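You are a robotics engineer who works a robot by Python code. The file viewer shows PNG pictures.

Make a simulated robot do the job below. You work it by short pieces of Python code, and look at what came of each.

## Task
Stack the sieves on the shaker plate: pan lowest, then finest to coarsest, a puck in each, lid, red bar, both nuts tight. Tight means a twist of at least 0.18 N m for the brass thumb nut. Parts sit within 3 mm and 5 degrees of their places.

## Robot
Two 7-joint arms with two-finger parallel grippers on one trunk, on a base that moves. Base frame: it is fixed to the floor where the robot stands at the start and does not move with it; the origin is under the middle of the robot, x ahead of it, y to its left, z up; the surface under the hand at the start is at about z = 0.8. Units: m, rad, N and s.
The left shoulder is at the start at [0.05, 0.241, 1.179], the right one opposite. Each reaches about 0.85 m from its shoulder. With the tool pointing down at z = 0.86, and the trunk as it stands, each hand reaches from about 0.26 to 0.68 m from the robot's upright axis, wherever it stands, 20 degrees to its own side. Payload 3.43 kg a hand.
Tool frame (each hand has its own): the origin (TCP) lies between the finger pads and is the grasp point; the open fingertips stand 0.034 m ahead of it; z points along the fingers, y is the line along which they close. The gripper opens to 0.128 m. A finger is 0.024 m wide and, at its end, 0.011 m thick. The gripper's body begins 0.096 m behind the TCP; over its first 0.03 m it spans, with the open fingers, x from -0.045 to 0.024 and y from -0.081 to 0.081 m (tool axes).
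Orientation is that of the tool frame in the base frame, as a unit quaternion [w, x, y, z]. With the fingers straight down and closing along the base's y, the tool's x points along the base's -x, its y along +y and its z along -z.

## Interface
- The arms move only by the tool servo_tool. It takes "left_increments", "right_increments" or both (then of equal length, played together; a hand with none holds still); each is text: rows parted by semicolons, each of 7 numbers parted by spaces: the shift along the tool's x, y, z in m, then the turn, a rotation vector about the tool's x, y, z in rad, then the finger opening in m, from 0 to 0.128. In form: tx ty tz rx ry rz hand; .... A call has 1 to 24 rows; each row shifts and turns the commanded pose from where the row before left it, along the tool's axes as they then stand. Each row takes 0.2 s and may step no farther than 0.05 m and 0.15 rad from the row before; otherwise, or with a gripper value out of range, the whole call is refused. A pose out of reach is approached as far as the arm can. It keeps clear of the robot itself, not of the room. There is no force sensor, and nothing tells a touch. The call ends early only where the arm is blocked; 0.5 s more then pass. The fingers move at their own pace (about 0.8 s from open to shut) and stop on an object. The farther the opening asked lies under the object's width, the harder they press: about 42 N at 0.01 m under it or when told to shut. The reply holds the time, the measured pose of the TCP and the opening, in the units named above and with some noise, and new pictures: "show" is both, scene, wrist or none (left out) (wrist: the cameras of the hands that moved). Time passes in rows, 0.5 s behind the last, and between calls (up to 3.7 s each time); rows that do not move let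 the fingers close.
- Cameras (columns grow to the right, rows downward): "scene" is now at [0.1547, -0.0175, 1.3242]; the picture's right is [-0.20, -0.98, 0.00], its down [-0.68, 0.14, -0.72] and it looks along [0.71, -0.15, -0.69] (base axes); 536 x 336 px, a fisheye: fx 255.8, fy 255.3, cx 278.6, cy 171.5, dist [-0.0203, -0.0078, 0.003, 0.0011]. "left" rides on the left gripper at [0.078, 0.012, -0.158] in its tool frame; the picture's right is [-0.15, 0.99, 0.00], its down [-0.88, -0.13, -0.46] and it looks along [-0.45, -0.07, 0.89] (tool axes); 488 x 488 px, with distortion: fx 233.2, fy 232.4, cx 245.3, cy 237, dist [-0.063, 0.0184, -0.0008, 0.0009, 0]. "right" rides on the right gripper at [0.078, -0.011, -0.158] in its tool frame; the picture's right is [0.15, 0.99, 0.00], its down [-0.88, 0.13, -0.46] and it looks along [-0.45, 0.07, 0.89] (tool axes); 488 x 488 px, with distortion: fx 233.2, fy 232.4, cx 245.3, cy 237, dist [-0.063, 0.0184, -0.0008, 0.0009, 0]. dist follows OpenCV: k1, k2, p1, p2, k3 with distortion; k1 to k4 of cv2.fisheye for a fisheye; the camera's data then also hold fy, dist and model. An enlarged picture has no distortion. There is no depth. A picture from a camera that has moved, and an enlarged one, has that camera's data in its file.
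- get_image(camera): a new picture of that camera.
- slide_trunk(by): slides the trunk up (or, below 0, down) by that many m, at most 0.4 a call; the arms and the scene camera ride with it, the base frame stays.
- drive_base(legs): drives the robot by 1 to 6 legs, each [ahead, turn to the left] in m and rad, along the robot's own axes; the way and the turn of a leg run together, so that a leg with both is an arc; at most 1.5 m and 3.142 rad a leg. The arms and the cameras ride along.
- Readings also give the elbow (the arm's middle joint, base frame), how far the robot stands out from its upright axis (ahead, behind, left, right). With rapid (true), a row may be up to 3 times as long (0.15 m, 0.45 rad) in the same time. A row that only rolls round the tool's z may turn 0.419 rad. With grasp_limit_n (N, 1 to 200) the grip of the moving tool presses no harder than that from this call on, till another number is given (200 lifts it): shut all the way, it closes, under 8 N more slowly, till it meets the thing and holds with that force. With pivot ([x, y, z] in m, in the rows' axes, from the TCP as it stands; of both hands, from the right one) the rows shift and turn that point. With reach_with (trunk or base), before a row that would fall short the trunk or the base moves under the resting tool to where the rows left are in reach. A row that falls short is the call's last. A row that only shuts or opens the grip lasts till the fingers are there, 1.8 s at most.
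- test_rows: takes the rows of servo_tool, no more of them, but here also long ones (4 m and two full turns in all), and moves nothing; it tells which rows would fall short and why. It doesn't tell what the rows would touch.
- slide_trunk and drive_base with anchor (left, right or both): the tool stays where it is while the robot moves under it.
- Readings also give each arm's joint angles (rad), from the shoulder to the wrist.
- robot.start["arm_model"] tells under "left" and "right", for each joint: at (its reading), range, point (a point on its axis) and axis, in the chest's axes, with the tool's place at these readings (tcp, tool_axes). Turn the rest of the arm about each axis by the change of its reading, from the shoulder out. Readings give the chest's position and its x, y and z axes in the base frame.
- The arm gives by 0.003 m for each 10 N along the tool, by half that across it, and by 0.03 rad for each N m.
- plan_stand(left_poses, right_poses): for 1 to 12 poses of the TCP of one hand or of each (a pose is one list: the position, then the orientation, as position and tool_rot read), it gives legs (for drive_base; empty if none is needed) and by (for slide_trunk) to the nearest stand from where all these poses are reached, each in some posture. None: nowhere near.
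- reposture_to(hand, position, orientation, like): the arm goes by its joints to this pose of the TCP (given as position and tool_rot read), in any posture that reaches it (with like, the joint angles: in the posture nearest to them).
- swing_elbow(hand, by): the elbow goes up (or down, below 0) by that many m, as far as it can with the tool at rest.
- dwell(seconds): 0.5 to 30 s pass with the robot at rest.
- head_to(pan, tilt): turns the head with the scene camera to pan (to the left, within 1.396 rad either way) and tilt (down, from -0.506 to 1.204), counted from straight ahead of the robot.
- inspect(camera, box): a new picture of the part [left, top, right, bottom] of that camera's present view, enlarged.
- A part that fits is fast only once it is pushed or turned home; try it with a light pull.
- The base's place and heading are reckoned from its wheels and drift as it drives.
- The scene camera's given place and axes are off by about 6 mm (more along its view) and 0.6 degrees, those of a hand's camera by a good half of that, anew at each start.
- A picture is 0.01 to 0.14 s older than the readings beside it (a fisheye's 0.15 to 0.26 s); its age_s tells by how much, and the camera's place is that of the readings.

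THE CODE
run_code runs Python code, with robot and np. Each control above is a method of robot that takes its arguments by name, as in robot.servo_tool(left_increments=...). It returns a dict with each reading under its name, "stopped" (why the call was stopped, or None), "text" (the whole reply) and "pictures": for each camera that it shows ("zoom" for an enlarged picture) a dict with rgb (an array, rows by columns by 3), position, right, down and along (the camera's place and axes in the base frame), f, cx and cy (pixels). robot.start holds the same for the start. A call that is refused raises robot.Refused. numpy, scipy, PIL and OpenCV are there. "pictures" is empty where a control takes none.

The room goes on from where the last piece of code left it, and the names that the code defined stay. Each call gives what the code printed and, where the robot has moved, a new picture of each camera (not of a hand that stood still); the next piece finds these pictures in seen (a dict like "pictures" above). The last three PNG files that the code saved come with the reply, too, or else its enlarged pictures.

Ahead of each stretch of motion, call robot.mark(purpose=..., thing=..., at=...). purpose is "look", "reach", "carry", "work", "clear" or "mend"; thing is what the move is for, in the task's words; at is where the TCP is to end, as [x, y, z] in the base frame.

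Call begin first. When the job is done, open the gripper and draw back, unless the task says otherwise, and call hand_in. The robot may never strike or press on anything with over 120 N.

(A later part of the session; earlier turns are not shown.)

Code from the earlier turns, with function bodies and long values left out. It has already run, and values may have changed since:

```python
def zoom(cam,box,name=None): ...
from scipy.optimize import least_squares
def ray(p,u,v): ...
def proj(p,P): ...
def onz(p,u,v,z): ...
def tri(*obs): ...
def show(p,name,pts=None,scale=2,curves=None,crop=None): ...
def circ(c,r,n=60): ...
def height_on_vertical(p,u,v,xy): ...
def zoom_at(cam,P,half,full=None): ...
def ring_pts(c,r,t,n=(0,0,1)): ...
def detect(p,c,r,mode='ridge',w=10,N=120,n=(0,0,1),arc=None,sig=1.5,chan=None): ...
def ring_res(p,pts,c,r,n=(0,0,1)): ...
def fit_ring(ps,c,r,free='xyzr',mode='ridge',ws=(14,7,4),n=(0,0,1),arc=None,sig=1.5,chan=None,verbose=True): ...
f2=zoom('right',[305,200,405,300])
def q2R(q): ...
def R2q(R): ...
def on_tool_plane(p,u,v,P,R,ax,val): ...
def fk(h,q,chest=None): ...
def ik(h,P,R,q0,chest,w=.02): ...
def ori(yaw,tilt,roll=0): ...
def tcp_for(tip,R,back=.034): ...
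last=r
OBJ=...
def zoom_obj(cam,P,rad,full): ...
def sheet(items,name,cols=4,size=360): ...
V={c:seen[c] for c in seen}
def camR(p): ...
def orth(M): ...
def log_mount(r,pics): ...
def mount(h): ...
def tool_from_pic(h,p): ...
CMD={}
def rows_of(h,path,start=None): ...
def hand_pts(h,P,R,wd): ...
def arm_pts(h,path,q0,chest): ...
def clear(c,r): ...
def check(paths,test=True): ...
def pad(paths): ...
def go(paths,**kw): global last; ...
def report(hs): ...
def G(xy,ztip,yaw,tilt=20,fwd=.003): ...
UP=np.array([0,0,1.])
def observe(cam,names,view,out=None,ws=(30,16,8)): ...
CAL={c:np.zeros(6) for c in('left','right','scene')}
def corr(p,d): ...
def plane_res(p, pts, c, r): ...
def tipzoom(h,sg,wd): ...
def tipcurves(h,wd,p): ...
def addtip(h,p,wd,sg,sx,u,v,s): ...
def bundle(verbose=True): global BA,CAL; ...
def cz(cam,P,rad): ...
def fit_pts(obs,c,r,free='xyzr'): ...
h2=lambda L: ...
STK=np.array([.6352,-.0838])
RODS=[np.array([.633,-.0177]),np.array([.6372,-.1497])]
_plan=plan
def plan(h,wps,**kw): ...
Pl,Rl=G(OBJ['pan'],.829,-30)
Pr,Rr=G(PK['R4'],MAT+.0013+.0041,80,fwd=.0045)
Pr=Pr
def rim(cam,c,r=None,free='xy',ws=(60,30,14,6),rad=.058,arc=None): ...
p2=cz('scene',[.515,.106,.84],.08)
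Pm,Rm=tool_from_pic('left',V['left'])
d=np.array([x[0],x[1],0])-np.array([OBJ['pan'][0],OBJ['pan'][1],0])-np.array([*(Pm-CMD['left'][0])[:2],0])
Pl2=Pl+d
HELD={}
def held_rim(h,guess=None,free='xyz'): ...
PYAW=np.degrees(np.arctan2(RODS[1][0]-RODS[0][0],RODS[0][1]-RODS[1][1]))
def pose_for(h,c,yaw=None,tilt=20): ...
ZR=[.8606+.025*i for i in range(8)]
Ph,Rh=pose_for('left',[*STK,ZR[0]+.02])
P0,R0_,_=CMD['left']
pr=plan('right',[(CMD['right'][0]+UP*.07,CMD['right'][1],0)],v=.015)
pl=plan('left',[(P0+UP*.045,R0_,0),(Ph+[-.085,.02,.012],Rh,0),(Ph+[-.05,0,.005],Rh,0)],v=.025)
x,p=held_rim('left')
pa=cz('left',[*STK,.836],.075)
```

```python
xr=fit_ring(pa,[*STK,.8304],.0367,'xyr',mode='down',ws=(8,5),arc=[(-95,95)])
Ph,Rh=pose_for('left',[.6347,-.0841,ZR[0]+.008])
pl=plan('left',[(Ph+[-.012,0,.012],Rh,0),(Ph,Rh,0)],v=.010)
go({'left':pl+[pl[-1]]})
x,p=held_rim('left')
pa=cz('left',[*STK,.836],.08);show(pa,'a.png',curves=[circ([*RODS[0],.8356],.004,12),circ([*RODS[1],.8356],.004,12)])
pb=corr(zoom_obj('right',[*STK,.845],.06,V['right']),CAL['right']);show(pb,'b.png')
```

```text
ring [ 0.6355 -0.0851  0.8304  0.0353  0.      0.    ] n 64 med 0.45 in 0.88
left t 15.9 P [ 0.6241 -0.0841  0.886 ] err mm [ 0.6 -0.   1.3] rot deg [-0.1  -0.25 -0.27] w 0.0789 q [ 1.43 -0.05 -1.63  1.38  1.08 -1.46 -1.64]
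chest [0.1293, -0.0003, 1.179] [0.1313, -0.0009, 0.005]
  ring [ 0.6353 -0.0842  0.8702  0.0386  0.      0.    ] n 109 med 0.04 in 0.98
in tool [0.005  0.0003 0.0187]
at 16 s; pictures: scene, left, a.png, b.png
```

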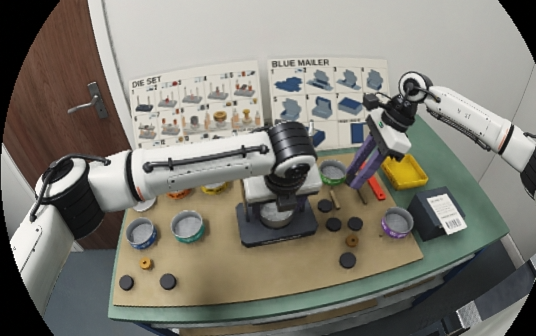

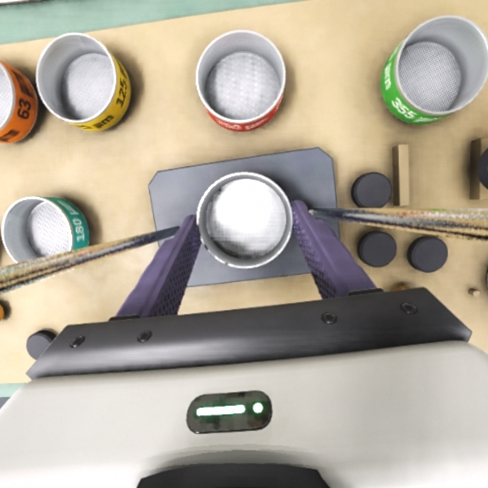

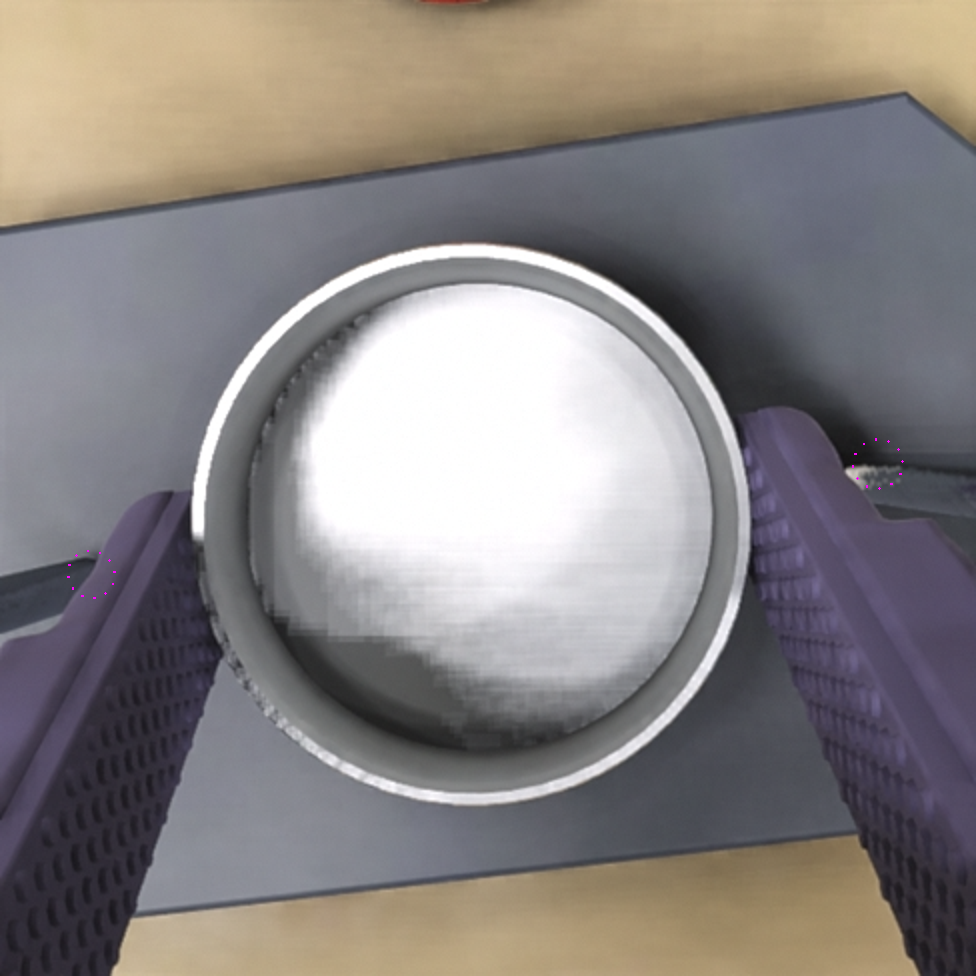

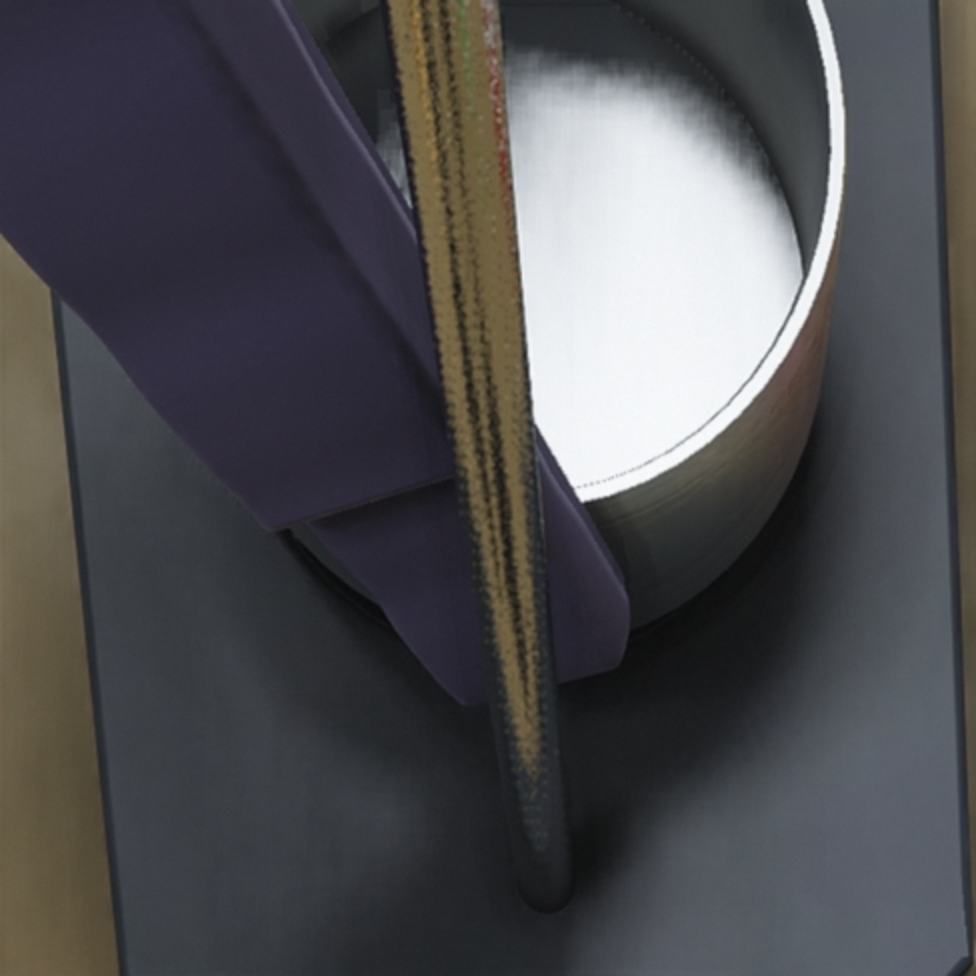

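```python
Pf,Rf=tool_from_pic('right',f2);f2c=corr(f2,CAL['right'])
for u,v in [(183,166),(260,175),(300,200),(385,305),(490,400),(567,420),(680,520),(770,640),(975,835)]:
    print((on_tool_plane(f2c,u/2,v/2,Pf,Rf,0,.0115)-[0,.064,0]).round(4))
Pd=Ph-UP*.0095
go({'left':plan('left',[(Pd,Rh,0)],v=.004,n=3)+[(Pd,Rh,0)]})
x,p=held_rim('left')
```

```text
[0.0115 0.0004 0.0319]
[0.0115 0.0078 0.0326]
[0.0115 0.0097 0.0275]
[0.0115 0.0088 0.0058]
[ 0.0115  0.0106 -0.0098]
[ 0.0115  0.0158 -0.0114]
[ 0.0115  0.0172 -0.025 ]
[ 0.0115  0.0152 -0.0397]
[ 0.0115  0.0165 -0.0579]
left t 16.8 P [ 0.624  -0.0842  0.8765] err mm [ 0.5 -0.2  1.3] rot deg [ 0.12 -0.28 -0.16] w 0.0789 q [ 1.41 -0.05 -1.64  1.37  1.07 -1.45 -1.64]
chest [0.1289, -0.0002, 1.1791] [0.1312, -0.0009, 0.005]
  ring [ 0.635  -0.0842  0.8608  0.0386  0.      0.    ] n 111 med 0.07 in 0.97
in tool [0.0049 0.0003 0.0186]
at 17 s; pictures: scene, left, 126_zoom.png
```

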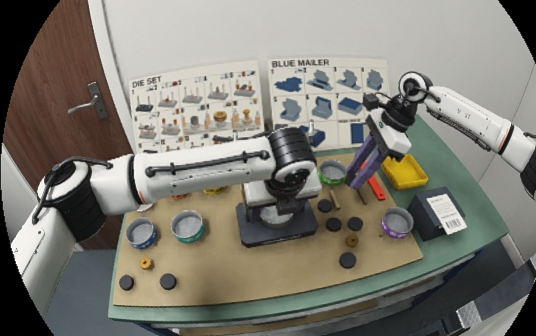

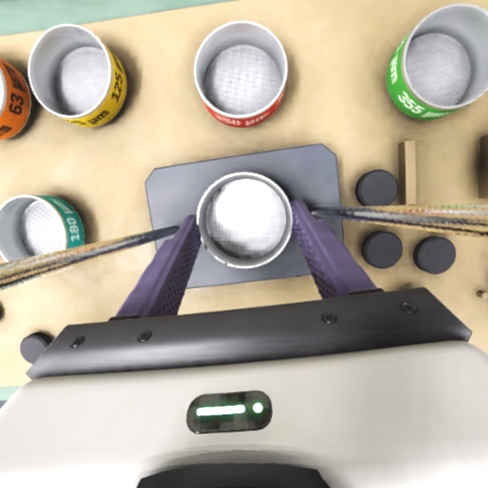

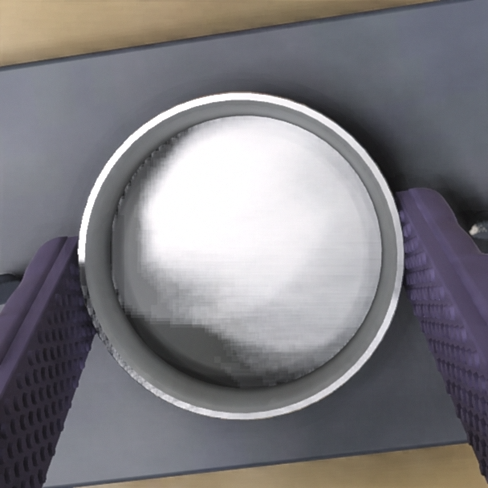

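```python
def leave(h,wd=.086,up=.03):
    P,R,_=CMD[h];f=np.array([np.cos(np.radians(PYAW)),np.sin(np.radians(PYAW)),0])
    a=[(P,R,wd)]
    a+=_plan(h,[(P+UP*up-f*.018,R,wd)],v=.011,n=4,start=a[-1])
    return a,P+UP*(up+.012)-f*.075
def to_next(h,a,Pout,wps,wd,v=.03):
    R=a[-1][1]
    return a+plan(h,[(Pout,R,a[-1][2])]+[(p,r,wd) for p,r in wps],v=v,start=a[-1])
Pg,Rg=G(OBJ['45'],.829,0)
a,Po=leave('left')
pl=to_next('left',a,Po,[(np.array([.545,.07,.93]),Rg),(Pg+UP*.05+[-.01,-.02,0],Rg),(Pg+UP*.038,Rg)],.112)
check({'left':pl})
```

```text
left 21 rows {'rod0': (0.006, 0, 9), 'rod1': (0.006, 0, 31), 'stack': (0.122, 0, 68)} q [ 1.44  0.99 -1.61  1.95  1.15 -1.27 -2.11] ikerr 0.0
hand-hand 0.099 4
every row is in reach
at 17 s; pictures: scene
```

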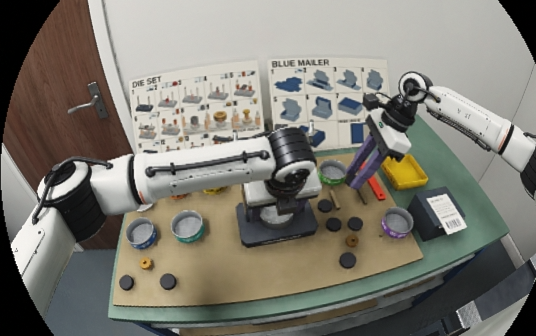

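```python
def check(paths,test=True):
    chest=np.array(last['chest position']);N=max(len(p) for p in paths.values());A={};worst=9
    for h in('left','right'):
        pa=paths.get(h) or [tuple(CMD[h])]
        A[h]=arm_pts(h,pa,last[h+'_joint angles'],chest);A[h]+=[A[h][-1]]*(N-len(A[h]))
        if h in paths:
            cl=[clear(a[0],a[1]) for a in A[h]]
            print(h,len(pa),'rows; rods mm',[int(1e3*min(c['rod0'][0],c['rod1'][0])) for c in cl],'stack',int(1e3*min(c['stack'][0] for c in cl)),'q',A[h][-1][2].round(2),'ikerr',round(max(a[3] for a in A[h]),4))
    dm=[(np.linalg.norm(a[0][:,None]-b[0][None],axis=2)-a[1][:,None]-b[1][None]).min() for a,b in zip(A['left'],A['right'])]
    print('hand-hand',round(min(dm),3),int(np.argmin(dm)))
    if test:
        kw={h+'_increments':';'.join(x[:24]) for h,x in pad(paths).items()}
        t=robot.test_rows(**kw)['text'];print(t);return 'every row' in t
check({'left':pl},test=False)
```

```text
left 21 rows; rods mm [5, 6, 7, 10, 11, 19, 35, 48, 35, 27, 31, 45, 62, 69, 81, 100, 118, 137, 159, 176, 184] stack 122 q [ 1.44  0.99 -1.61  1.95  1.15 -1.27 -2.11] ikerr 0.0
hand-hand 0.099 4
at 17 s; pictures: none, as the robot has not moved
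```

```python
def leave(h,wd=.086,up=.03):
    P,R,_=CMD[h];f=np.array([np.cos(np.radians(PYAW)),np.sin(np.radians(PYAW)),0])
    a=[(P,R,wd)]
    a+=_plan(h,[(P+UP*up-f*.018,R,wd)],v=.011,n=4,start=a[-1])
    return a,P+UP*(up+.012)-f*.088
a,Po=leave('left')
pl=to_next('left',a,Po,[(np.array([.535,.07,.93]),Rg),(Pg+UP*.05+[-.01,-.02,0],Rg),(Pg+UP*.038,Rg)],.112)
robot.mark(purpose='clear',thing='pan',at=list(map(float,Po)))
go({'left':pl[:5]})
robot.mark(purpose='reach',thing='45 µm sieve',at=list(map(float,Pg)))
go({'left':pl[5:]+[pl[-1]]})
V['scene']=robot.get_image(camera='scene')['pictures']['scene']
x,p=rim('left',OBJ['45'],free='xyz')
xs,ps=rim('scene',[*STK,ZR[0]],free='xy');xr,pr_=rim('right',[*STK,ZR[0]],free='xy')
sheet([(p,[circ(x[:3],x[3])],'45'),(ps,[circ([*STK,ZR[0]],BA),circ([*STK,.8356],.0395)],'pan'),(pr_,[circ([*STK,ZR[0]],BA)],'pan')],'a.png',cols=3,size=500)
```

```text
left t 18.6 P [ 0.6056 -0.085   0.9061] err mm [ 0.1 -0.3  1. ] rot deg [ 0.12 -0.34 -0.2 ] w 0.0859 q [ 1.47 -0.04 -1.62  1.47  1.12 -1.51 -1.58]
chest [0.128, 0.0001, 1.1778] [0.1313, -0.0009, 0.005]
left t 22.4 P [0.6309 0.2553 0.901 ] err mm [0.4 0.9 2.1] rot deg [-0.2   0.07 -0.12] w 0.112 q [ 1.45  0.99 -1.61  1.95  1.16 -1.27 -2.12]
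chest [0.1287, -0.0005, 1.1803] [0.1313, -0.0009, 0.005]
  ring [0.6389 0.2558 0.8456 0.0386 0.     0.    ] n 120 med 0.24 in 1.0
  ring [ 0.6368 -0.0848  0.8606  0.0386  0.      0.    ] n 120 med 0.48 in 1.0
  ring [ 0.6353 -0.0853  0.8606  0.0386  0.      0.    ] n 76 med 0.26 in 0.82
at 22 s; pictures: scene, left, a.png
```

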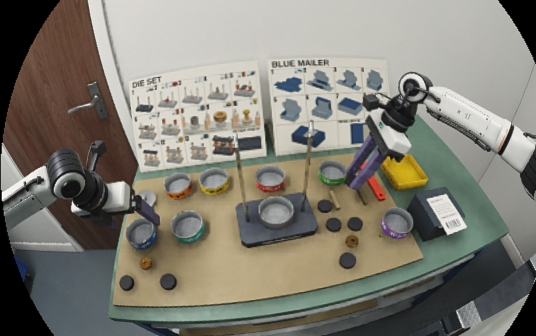

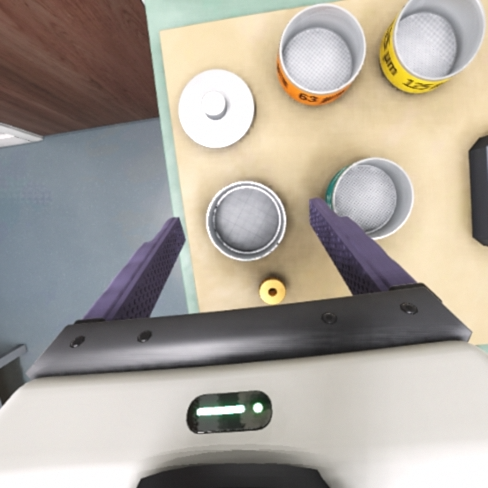

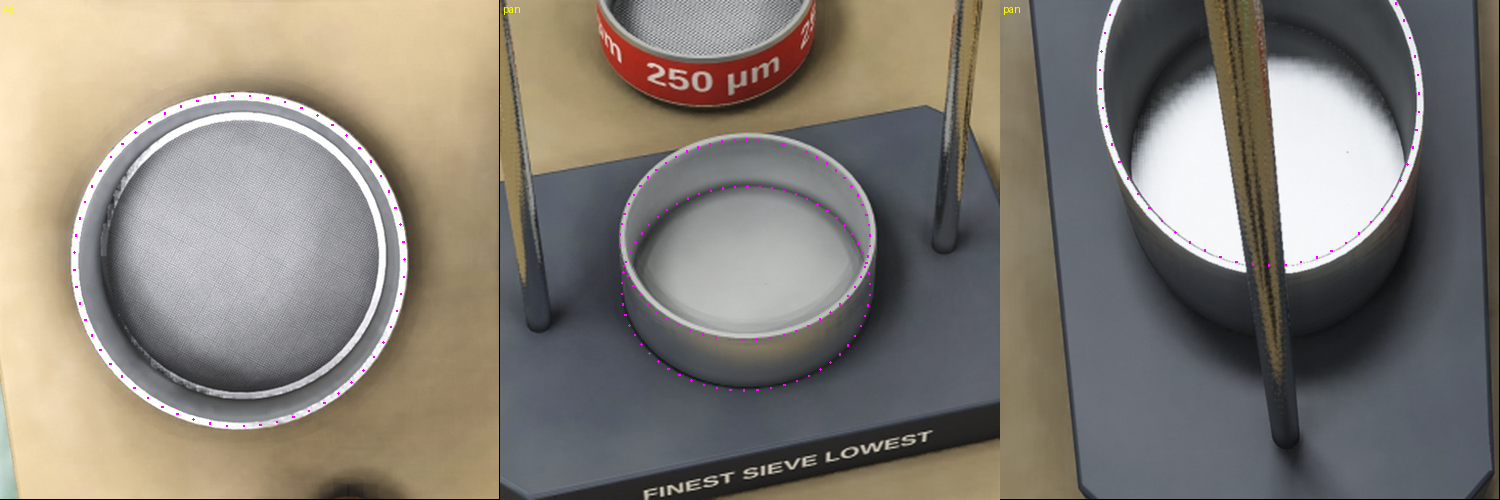

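```python
V['right']=robot.get_image(camera='right')['pictures']['right']
xj=fit_ring([ps,pr_],[*STK,ZR[0]],BA,'xyz',ws=(10,6,4),sig=2.5)
xt=fit_ring([ps],xj[:3],BA,'xyzab',ws=(6,4),sig=2.5)
it=observe('left',['45','180','63','125'],3)
bundle()
lid1=cz('left',[.758,.27,.83],.055);lid2=cz('scene',[.758,.27,.83],.055)
p45=cz('scene',OBJ['45'],.055)
show(lid1,'a.png');show(lid2,'b.png');show(p45,'c.png',curves=[circ([*OBJ['45'][:2],.8208],.0375)])
```

```text
ring [ 0.6357 -0.0846  0.8621  0.0386  0.      0.    ] n 165 med 0.22 in 0.84
  ring [ 0.6352 -0.0845  0.8628  0.0386  0.0019  0.    ] n 120 med 0.05 in 1.0
left 45  ring [0.6377 0.2564 0.8458 0.0388 0.     0.    ] n 120 med 0.22 in 0.88
left 180  ring [0.6426 0.131  0.8458 0.0386 0.     0.    ] n 97 med 0.24 in 0.98
left 63  ring [0.7862 0.1642 0.8458 0.0388 0.     0.    ] n 120 med 0.28 in 0.78
left 125  ring [0.7834 0.06   0.8458 0.0385 0.     0.    ] n 97 med 0.36 in 0.8
left [-0.1 -2.3  0.5] [-0.15  0.09 -0.07] sd [0.2 0.4 1.2] [0.07 0.05 0.06]
right [-2.3 -0.4  7.6] [-0.15  0.33 -0.42] sd [0.3 0.5 1.2] [0.06 0.07 0.05]
scene [1.7 0.7 3.8] [ 0.01 -0.09  0.11] sd [0.7 1.  1.3] [0.06 0.07 0.07]
125 [0.7854 0.0582 0.8455] [0.4 0.4] 1.2
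180 [0.6442 0.129  0.8455] [0.3 0.4] 1.2
250 [ 0.7636 -0.0937  0.8455] [0.4 0.4] 1.2
355 [ 0.7515 -0.2674  0.8455] [0.5 0.5] 1.2
45 [0.6391 0.2547 0.8455] [0.4 0.5] 1.2
63 [0.7876 0.1628 0.8455] [0.4 0.4] 1.2
90 [ 0.5472 -0.3714  0.8455] [0.5 0.6] 1.2
pan [0.5162 0.1059 0.8453] [0.4 0.3] 1.2
r 0.03861 rms 0.42 view dev 0.78 finger [ 0.0117  0.0008  0.0329 -0.0001]
tip res [-0.3 -0.2 -0.3 -1.5 -0.1  0.1  0.4  0.3  0.1  0.   0.3 -0.   0.7 -0.2
  1.   0.3 -0.6  0.1 -0.7 -0.6 -0.5  0.7 -0.6 -0.2 -0.9 -0.3]
at 22 s; pictures: a.png, b.png, c.png
```

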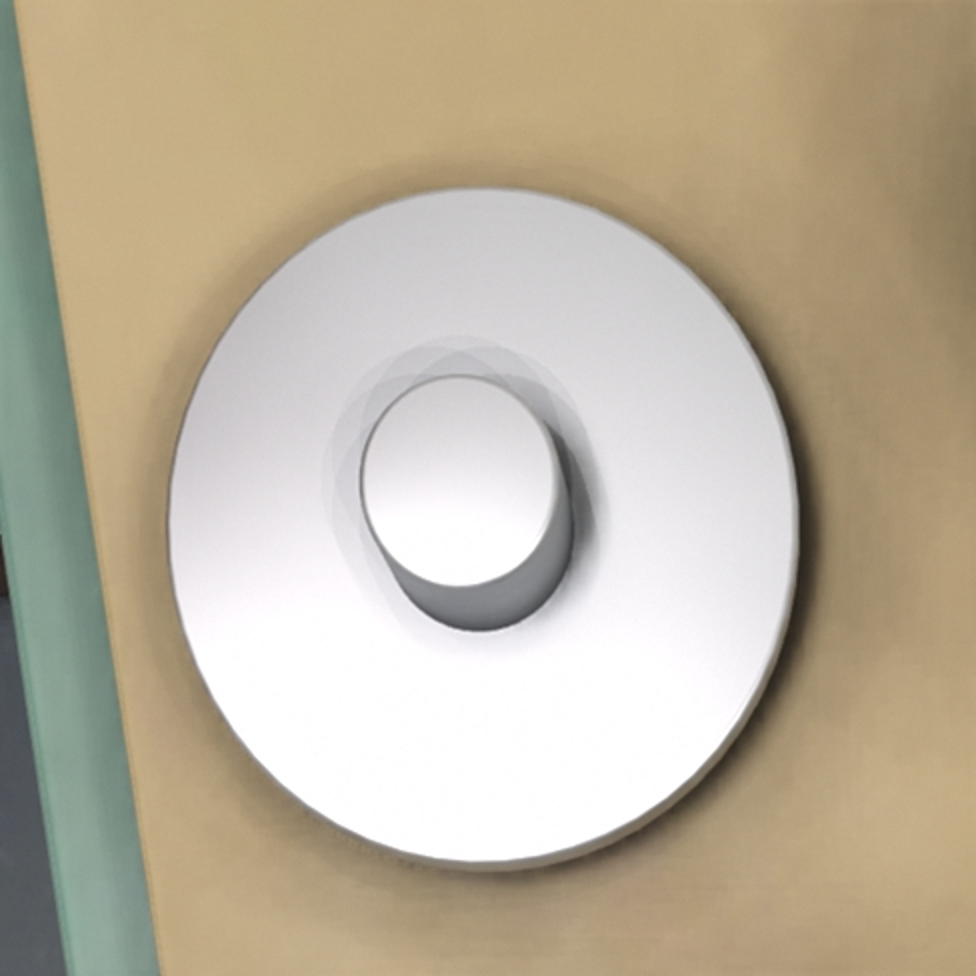

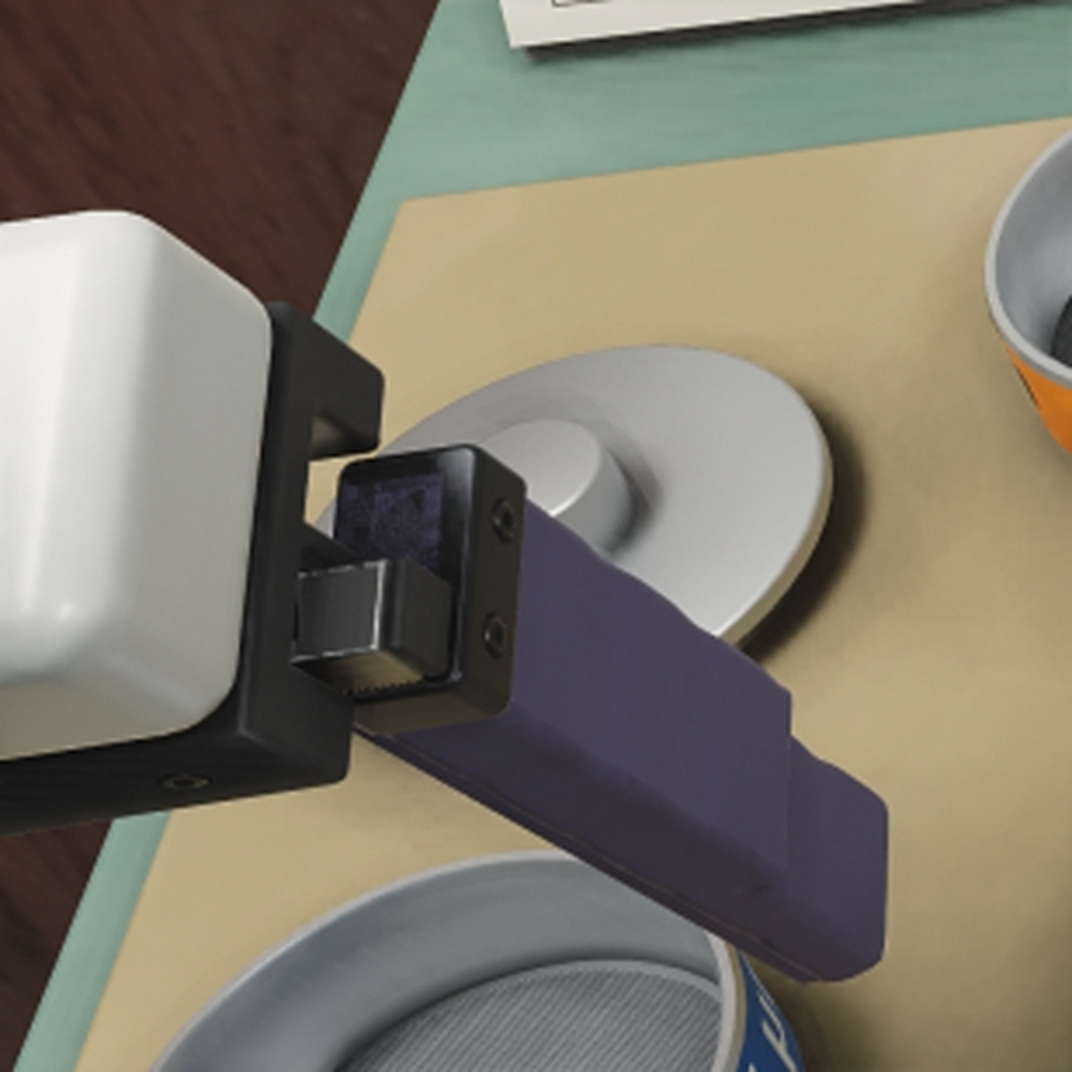

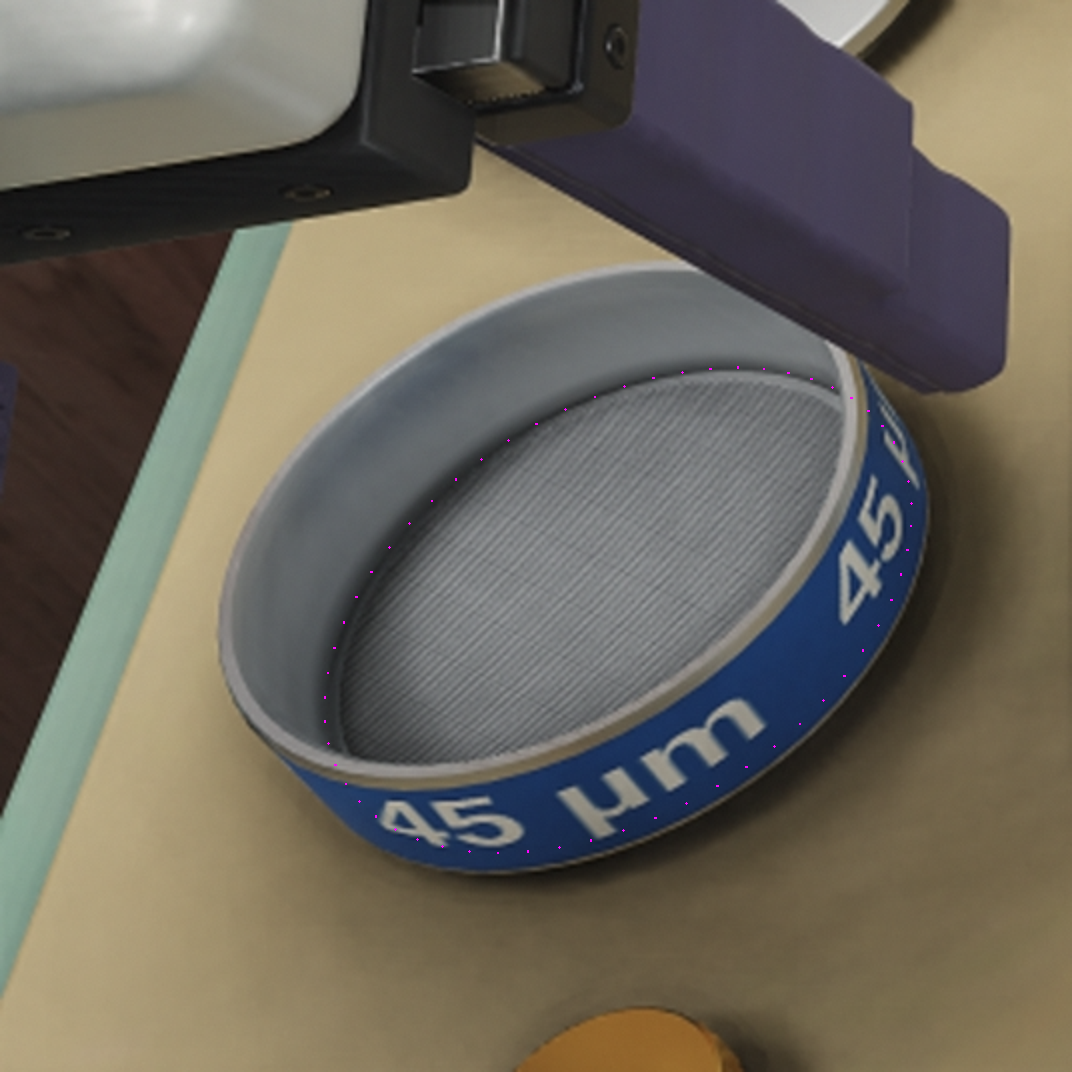

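```python
print(pb['position'],pr_['position'],corr(V['right'],CAL['right'])['position'])
x,_=rim('right',OBJ['355'],free='xyz');print(OBJ['355'])
x,_=rim('right',OBJ['250'],free='xyz');print(OBJ['250'])
x,_=rim('scene',OBJ['250'],free='xyz');x,_=rim('scene',OBJ['125'],free='xyz');print(OBJ['125'])
print(last['text'])
lidd=fit_pts([(lid1,h2([(485,187),(168,520),(490,862),(796,520),(260,288),(710,288),(700,770),(260,765)])),(lid2,h2([(655,345),(825,470),(500,373),(770,590),(780,387)]))],[.758,.27,.825],.039)
knob=fit_pts([(lid1,h2([(460,375),(361,480),(460,586),(558,480)])),(lid2,h2([(550,420),(602,460),(560,514),(500,434)]))],[.758,.27,.838],.012)
```

```text
[ 0.64690825 -0.26719679  1.08881695] [ 0.646809   -0.267197    1.08891674] [ 0.64711304 -0.26704126  1.08881824]
  ring [ 0.7511 -0.2683  0.8448  0.0386  0.      0.    ] n 120 med 0.26 in 1.0
[np.float64(0.7515010072338408), np.float64(-0.26741138712620444), np.float64(0.8454641764228794)]
  ring [ 0.7629 -0.0946  0.8452  0.0386  0.      0.    ] n 109 med 0.23 in 0.94
[np.float64(0.7636038841785081), np.float64(-0.09372522353211102), np.float64(0.8454641764228794)]
  ring [ 0.7641 -0.0939  0.8454  0.0386  0.      0.    ] n 120 med 0.24 in 1.0
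  ring [0.7859 0.0584 0.8453 0.0386 0.     0.    ] n 120 med 0.23 in 1.0
[np.float64(0.7854060855925649), np.float64(0.058233072165099), np.float64(0.8454641764228794)]
time_s: 22.4
left_position: [0.6299, 0.2549, 0.9011]
left_tool_rot: [0.002, 0.985, 0.0, 0.173]
left_width: 0.112
left_joint angles: [1.45, 0.99, -1.611, 1.946, 1.162, -1.269, -2.122]
left_elbow: [0.3621, 0.4884, 1.1571]
right_position: [0.6579, -0.2869, 0.9206]
right_tool_rot: [-0.112, 0.755, 0.632, 0.133]
right_width: 0.0364
right_joint angles: [1.403, 0.976, -1.44, 1.459, -1.381, 1.342, -0.949]
right_elbow: [0.3677, -0.4865, 1.1497]
left joints allow a turn about the tool's z of: [0.873, -5.236]
trunk travel left (down, up): [-0.35, 0.051]
robot x, y, heading: [0.1313, -0.0009, 0.005]
stands out: [0.59, 0.28, 0.552, 0.549]
chest position: [0.1287, -0.0005, 1.1803]
chest axes: [[1.0, 0.0018, 0.0], [-0.0018, 1.0, 0.0], [0.0, 0.0, 1.0]]
head pan, tilt: [-0.204, 0.763]
  fit [0.7595 0.2718 0.8229 0.0399] rms mm 0.73
  fit [0.7598 0.2718 0.8367 0.0118] rms mm 0.25
at 22 s; pictures: 148_zoom.png, 149_zoom.png, 150_zoom.png
```

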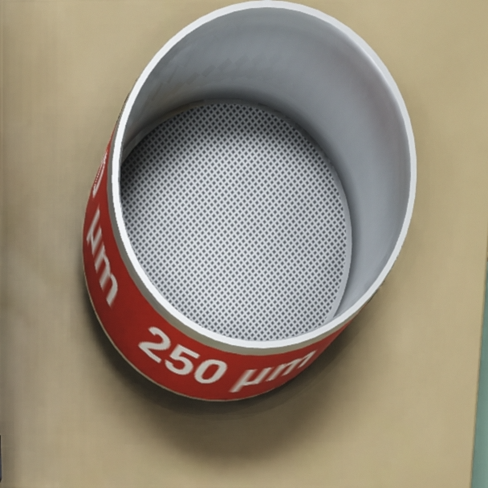

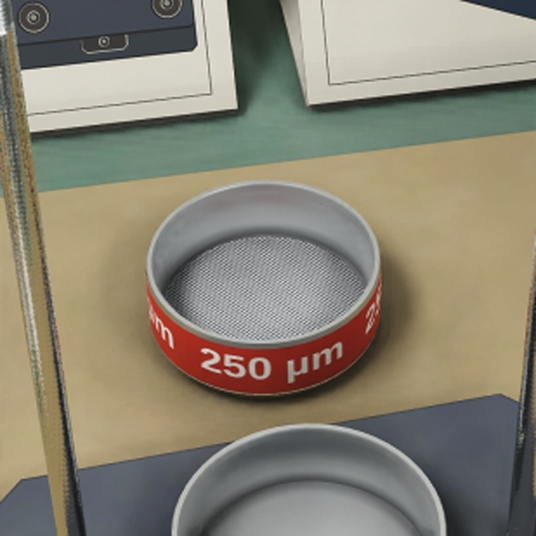

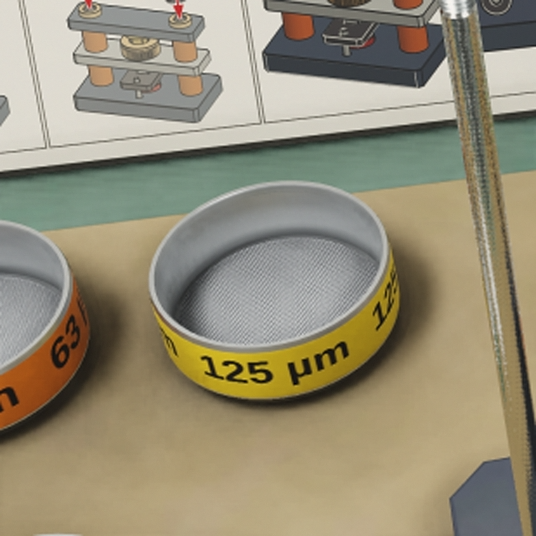

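```python
OBJ_LID=[.7602,.2712,.8367]
ZR=[.8617+.025*i for i in range(8)]
def grasp(h,Pg,Rg,v=.010,limit=20):
    wd=CMD[h][2]
    pa=plan(h,[(Pg,Rg,wd)],v=v)
    go({h:pa+[(Pg,Rg,0.)]},grasp_limit_n=limit)
Pg,Rg=G([.6387,.2553],.8285,0)
robot.mark(purpose='reach',thing='45 µm sieve',at=list(map(float,Pg)))
grasp('left',Pg,Rg)
x,p=held_rim('left')
```

```text
left t 26.1 P [0.6306 0.2542 0.8611] err mm [ 0.5 -1.1  0.7] rot deg [-0.21 -0.17 -0.12] w 0.079 q [ 1.37  0.97 -1.64  1.92  1.07 -1.2  -2.09]
chest [0.1287, -0.0005, 1.1803] [0.1313, -0.0009, 0.005]
  ring [0.638  0.2541 0.8446 0.0386 0.     0.    ] n 105 med 0.25 in 0.97
in tool [0.0012 0.0001 0.0181]
at 26 s; pictures: scene, left, 153_zoom.png
```

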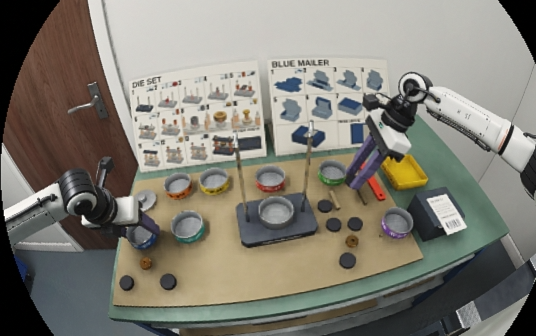

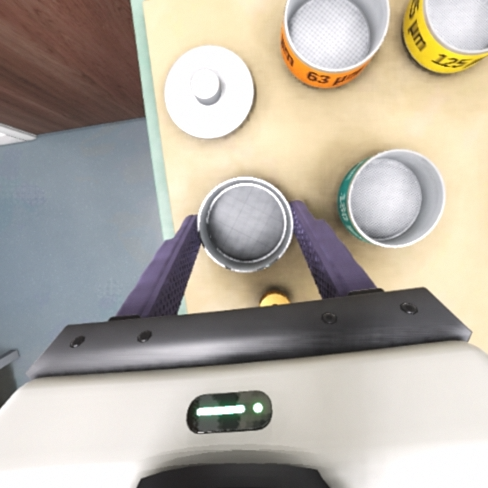

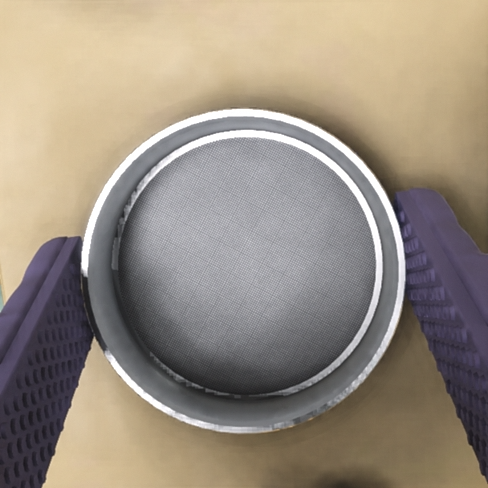

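```python
_hp=hand_pts
def hand_pts(h,P,R,wd):
    w=wd if wd>0 else last[h+'_width']
    c,r=_hp(h,P,R,w)
    if wd==0 and w>.07:
        c=np.vstack([c,P+R@HELD[h]]);r=np.append(r,.04)
    return c,r
FW=np.array([np.cos(np.radians(PYAW)),np.sin(np.radians(PYAW)),0])
def carry_path(h,k,vias,lift=.05,off=.05,above=.024,v=.03,tilt=20):
    Pe,Re=pose_for(h,[*STK,ZR[k]+above],tilt=tilt)
    P0,R0_,_=CMD[h];sy=1 if h=='left' else -1
    w=[(P0+UP*lift,R0_,0)]+[(np.array(p,float),r if r is not None else Re,0) for p,r in vias]+[(Pe-FW*.095+[0,.02*sy,.004],Re,0),(Pe-FW*off,Re,0)]
    pa=plan(h,w,v=v)
    return pa+[pa[-1]]
pl=carry_path('left',1,[([.535,.08,.925],None)])
if check({'left':pl}):
    robot.mark(purpose='carry',thing='45 µm sieve',at=list(map(float,pose_for('left',[*STK,ZR[1]])[0])))
    go({'left':pl})
    x,p=held_rim('left')
    xl,p=rim('left',[*STK,ZR[0]],free='xyz',ws=(16,8),arc=[(-95,95)],rad=.07)
    show(p,'a.png',curves=[circ(xl[:3],BA)])
```

```text
left 18 rows; rods mm [185, 181, 167, 147, 128, 114, 104, 93, 78, 63, 49, 41, 43, 52, 50, 38, 29, 29] stack 36 q [ 1.48 -0.03 -1.57  1.58  1.13 -1.59 -1.51] ikerr 0.0
hand-hand 0.103 16
every row is in reach
left t 30.1 P [ 0.5794 -0.0879  0.9293] err mm [ 1.5 -2.3  2. ] rot deg [-0.15 -0.21 -0.26] w 0.0789 q [ 1.5  -0.03 -1.59  1.57  1.15 -1.58 -1.51]
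chest [0.1282, -0.001, 1.1779] [0.1312, -0.0009, 0.005]
  ring [ 0.5868 -0.0878  0.9124  0.0386  0.      0.    ] n 114 med 0.26 in 0.96
in tool [0.0011 0.0001 0.0184]
  ring [ 0.6363 -0.0855  0.8613  0.0386  0.      0.    ] n 64 med 0.01 in 1.0
at 30 s; pictures: scene, left, a.png
```

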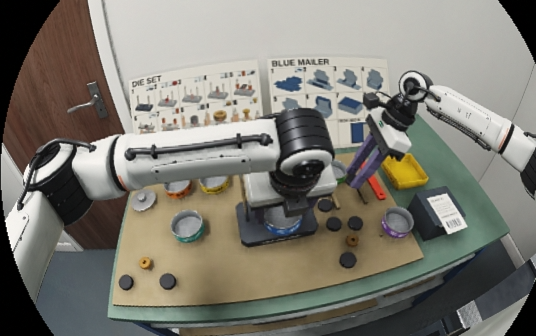

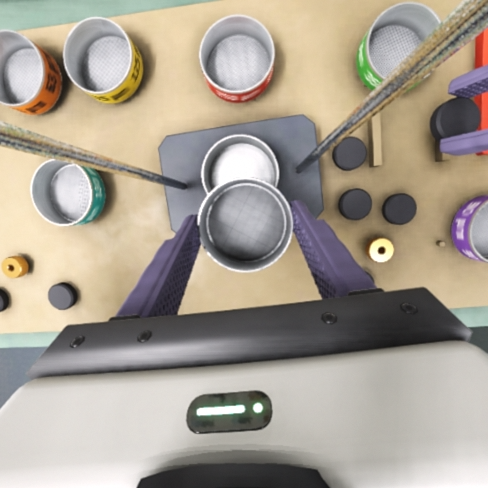

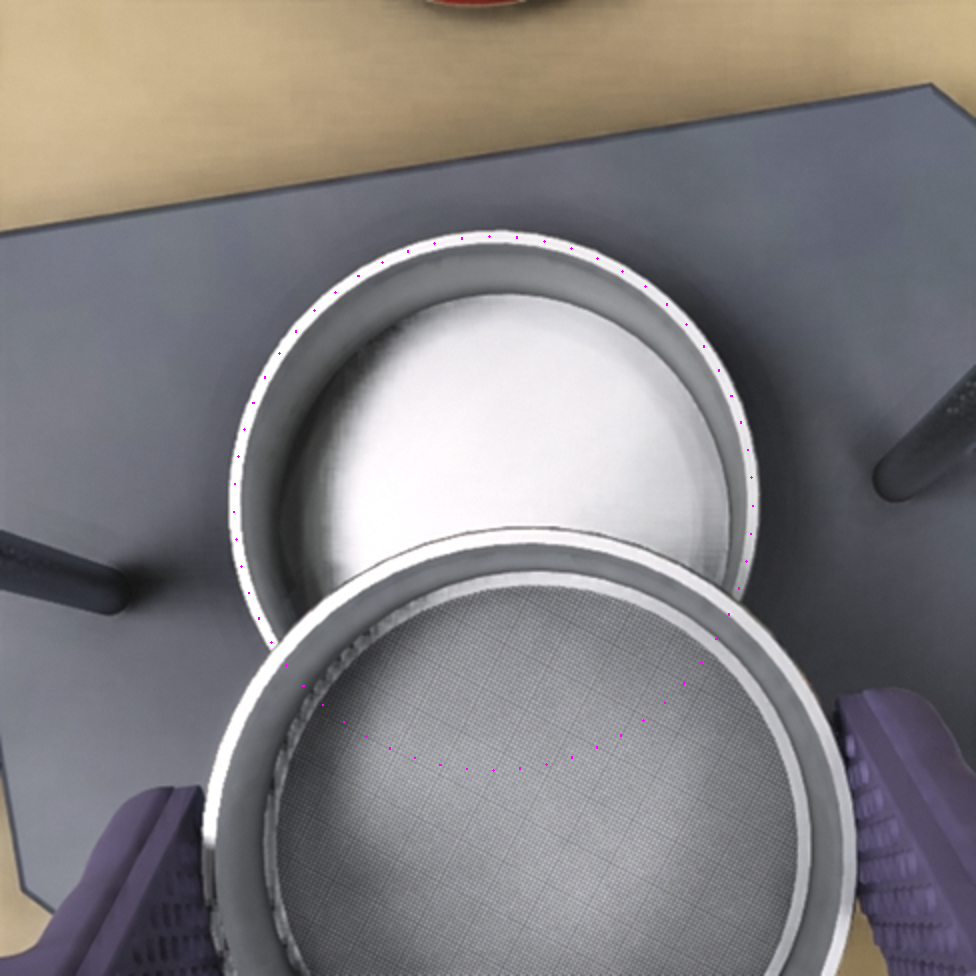

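```python
ONMAT=['63','90','125','180','250','355']
def localize(h,names=None,extra=(),verbose=True):
    """pose error of this picture's camera, from the still rims; returns a function that mends a picture"""
    full=corr(V[h],CAL[h]);obs=[]
    for n,c in [(n,OBJ[n]) for n in (names or ONMAT)]+list(extra):
        q=proj(full,circ(c,.04,12))
        if (np.array(c)-full['position'])@full['along']<.05: continue
        ok=(q[:,0]>2)&(q[:,0]<485)&(q[:,1]>2)&(q[:,1]<290)
        if ok.mean()<.6: continue
        try:
            p=cz(h,c,.052);x=fit_ring(p,c,BA,'xy',ws=(24,12,6),sig=2.2,verbose=False);x=fit_ring(p,x[:3],BA,'xyr',ws=(6,4),sig=2.2,verbose=False)
            pts=detect(p,x[:3],x[3],'ridge',4,sig=2.2);pts=pts[abs(ring_res(p,pts,x[:3],x[3]))<1.0]
        except Exception as e: continue
        if len(pts)>45 and np.linalg.norm(x[:2]-np.array(c[:2]))<.006: obs.append((n,c,p,pts[::2]))
    def f(d):
        return np.concatenate([plane_res(corr(p,d),q,np.array(c),BA)/.0008 for n,c,p,q in obs]+[d/np.array([.0012]*3+[.003]*3)])
    s=least_squares(f,np.zeros(6),loss='soft_l1',x_scale=1e-3)
    if verbose: print('  localized on',[o[0] for o in obs],(s.x[:3]*1e3).round(1),np.degrees(s.x[3:]).round(2),'rms',np.sqrt(np.mean(s.fun**2)).round(2))
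    return s.x
def truepos(h,X,d):
    a=corr(V[h],CAL[h]);b=corr(a,d)
    return b['position']+camR(b)@(camR(a).T@(np.array(X[:3])-a['position']))
d=localize('left');print('lower',truepos('left',xl,d).round(4),'held',truepos('left',x,d).round(4))
V['scene']=robot.get_image(camera='scene')['pictures']['scene']
show(cz('scene',[.587,-.087,.89],.05),'a.png');show(cz('right',[.6,-.087,.885],.06),'b.png')
```

```text
localized on ['125', '180', '250', '355'] [-0.9 -0.4 -0.5] [-0.09 -0.02 -0.11] rms 0.17
lower [ 0.6364 -0.0845  0.8617] held [ 0.587  -0.0869  0.9129]
at 30 s; pictures: a.png, b.png
```

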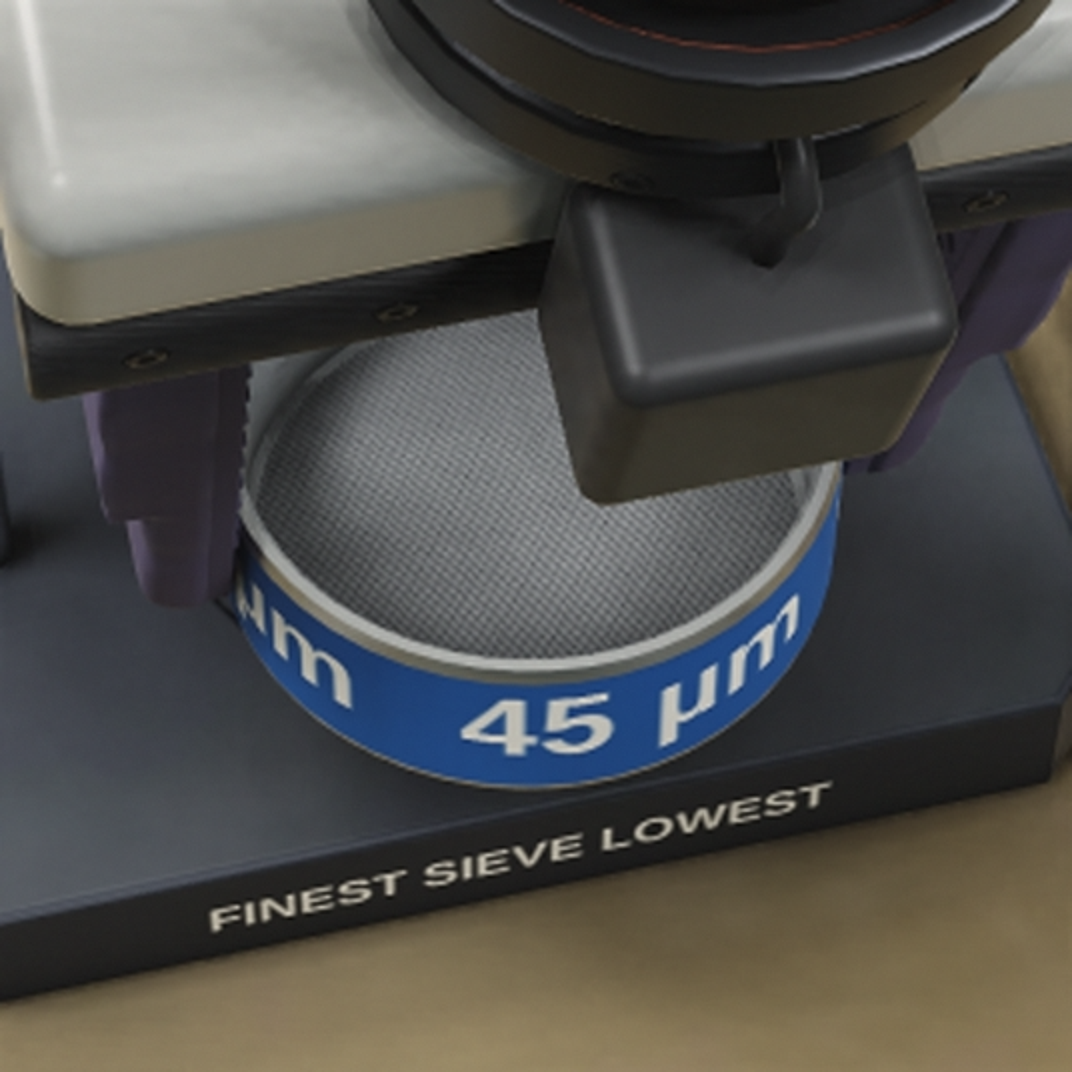

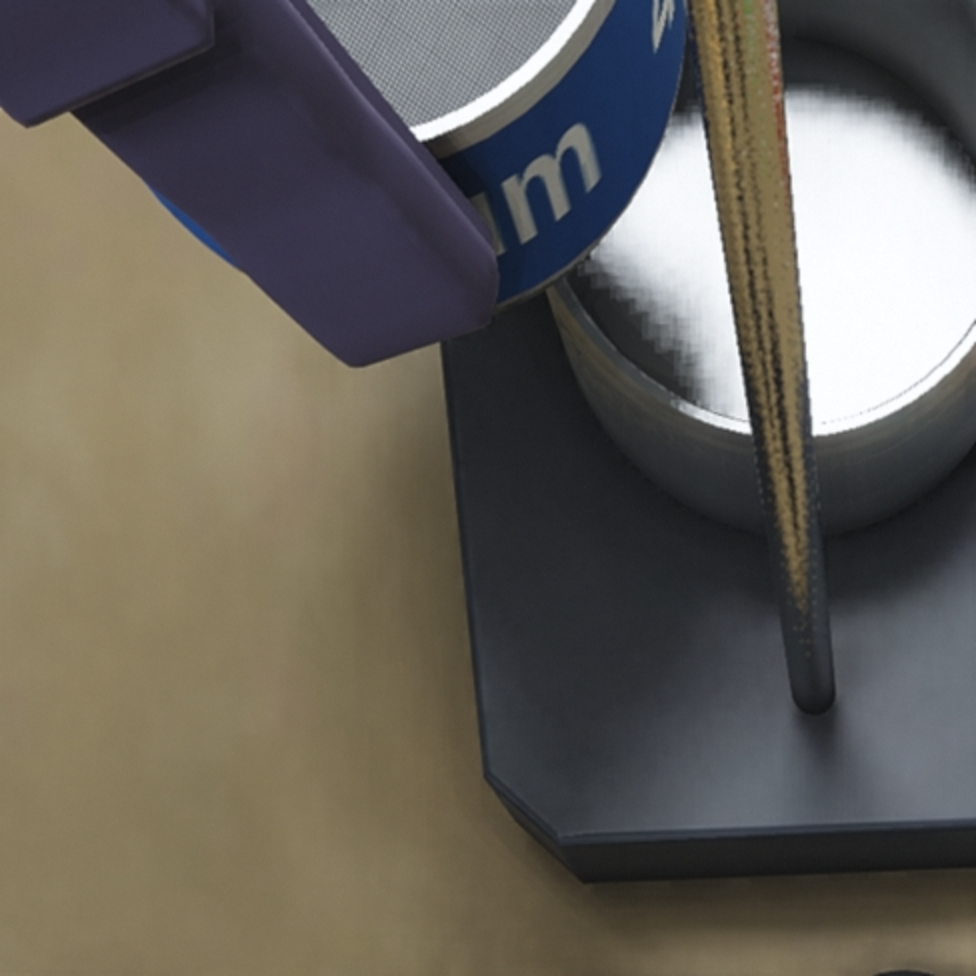

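```python
STK=np.array([.6361,-.0845])
def enter(h,k,tgt,err=(0,0,0),above=.009,tilt=20):
    Ph,Rh=pose_for(h,np.array([tgt[0],tgt[1],tgt[2]+above])-np.array(err),tilt=tilt)
    pa=plan(h,[(Ph-FW*.012+UP*.010,Rh,0),(Ph,Rh,0)],v=.011)
    go({h:pa+[pa[-1]]})
    x,p=held_rim(h);d=localize(h);X=truepos(h,x,d);print('held true',X.round(4),'off mm',((X-np.array(tgt))*1e3).round(1))
    return X
tgt=np.array([*STK,ZR[1]])
X=enter('left',1,tgt,(.0008,-.0005,.0013))
V['scene']=robot.get_image(camera='scene')['pictures']['scene']
show(cz('scene',[.636,-.085,.875],.05),'a.png');show(cz('right',[.636,-.087,.875],.055),'b.png')
```

```text
left t 32.0 P [ 0.6289 -0.0845  0.9121] err mm [ 1.  -0.3  0.8] rot deg [-0.07 -0.17 -0.32] w 0.0789 q [ 1.48 -0.04 -1.6   1.38  1.13 -1.49 -1.66]
chest [0.1282, -0.001, 1.1779] [0.1313, -0.0009, 0.005]
  ring [ 0.6363 -0.0845  0.8955  0.0386  0.      0.    ] n 111 med 0.03 in 0.96
in tool [0.0012 0.0002 0.0181]
  localized on ['125', '180', '250', '355'] [-0.1 -0.8 -1.3] [ 0.01  0.09 -0.1 ] rms 0.19
held true [ 0.6373 -0.0848  0.8967] off mm [ 1.2 -0.3 10. ]
at 32 s; pictures: scene, left, a.png, b.png
```

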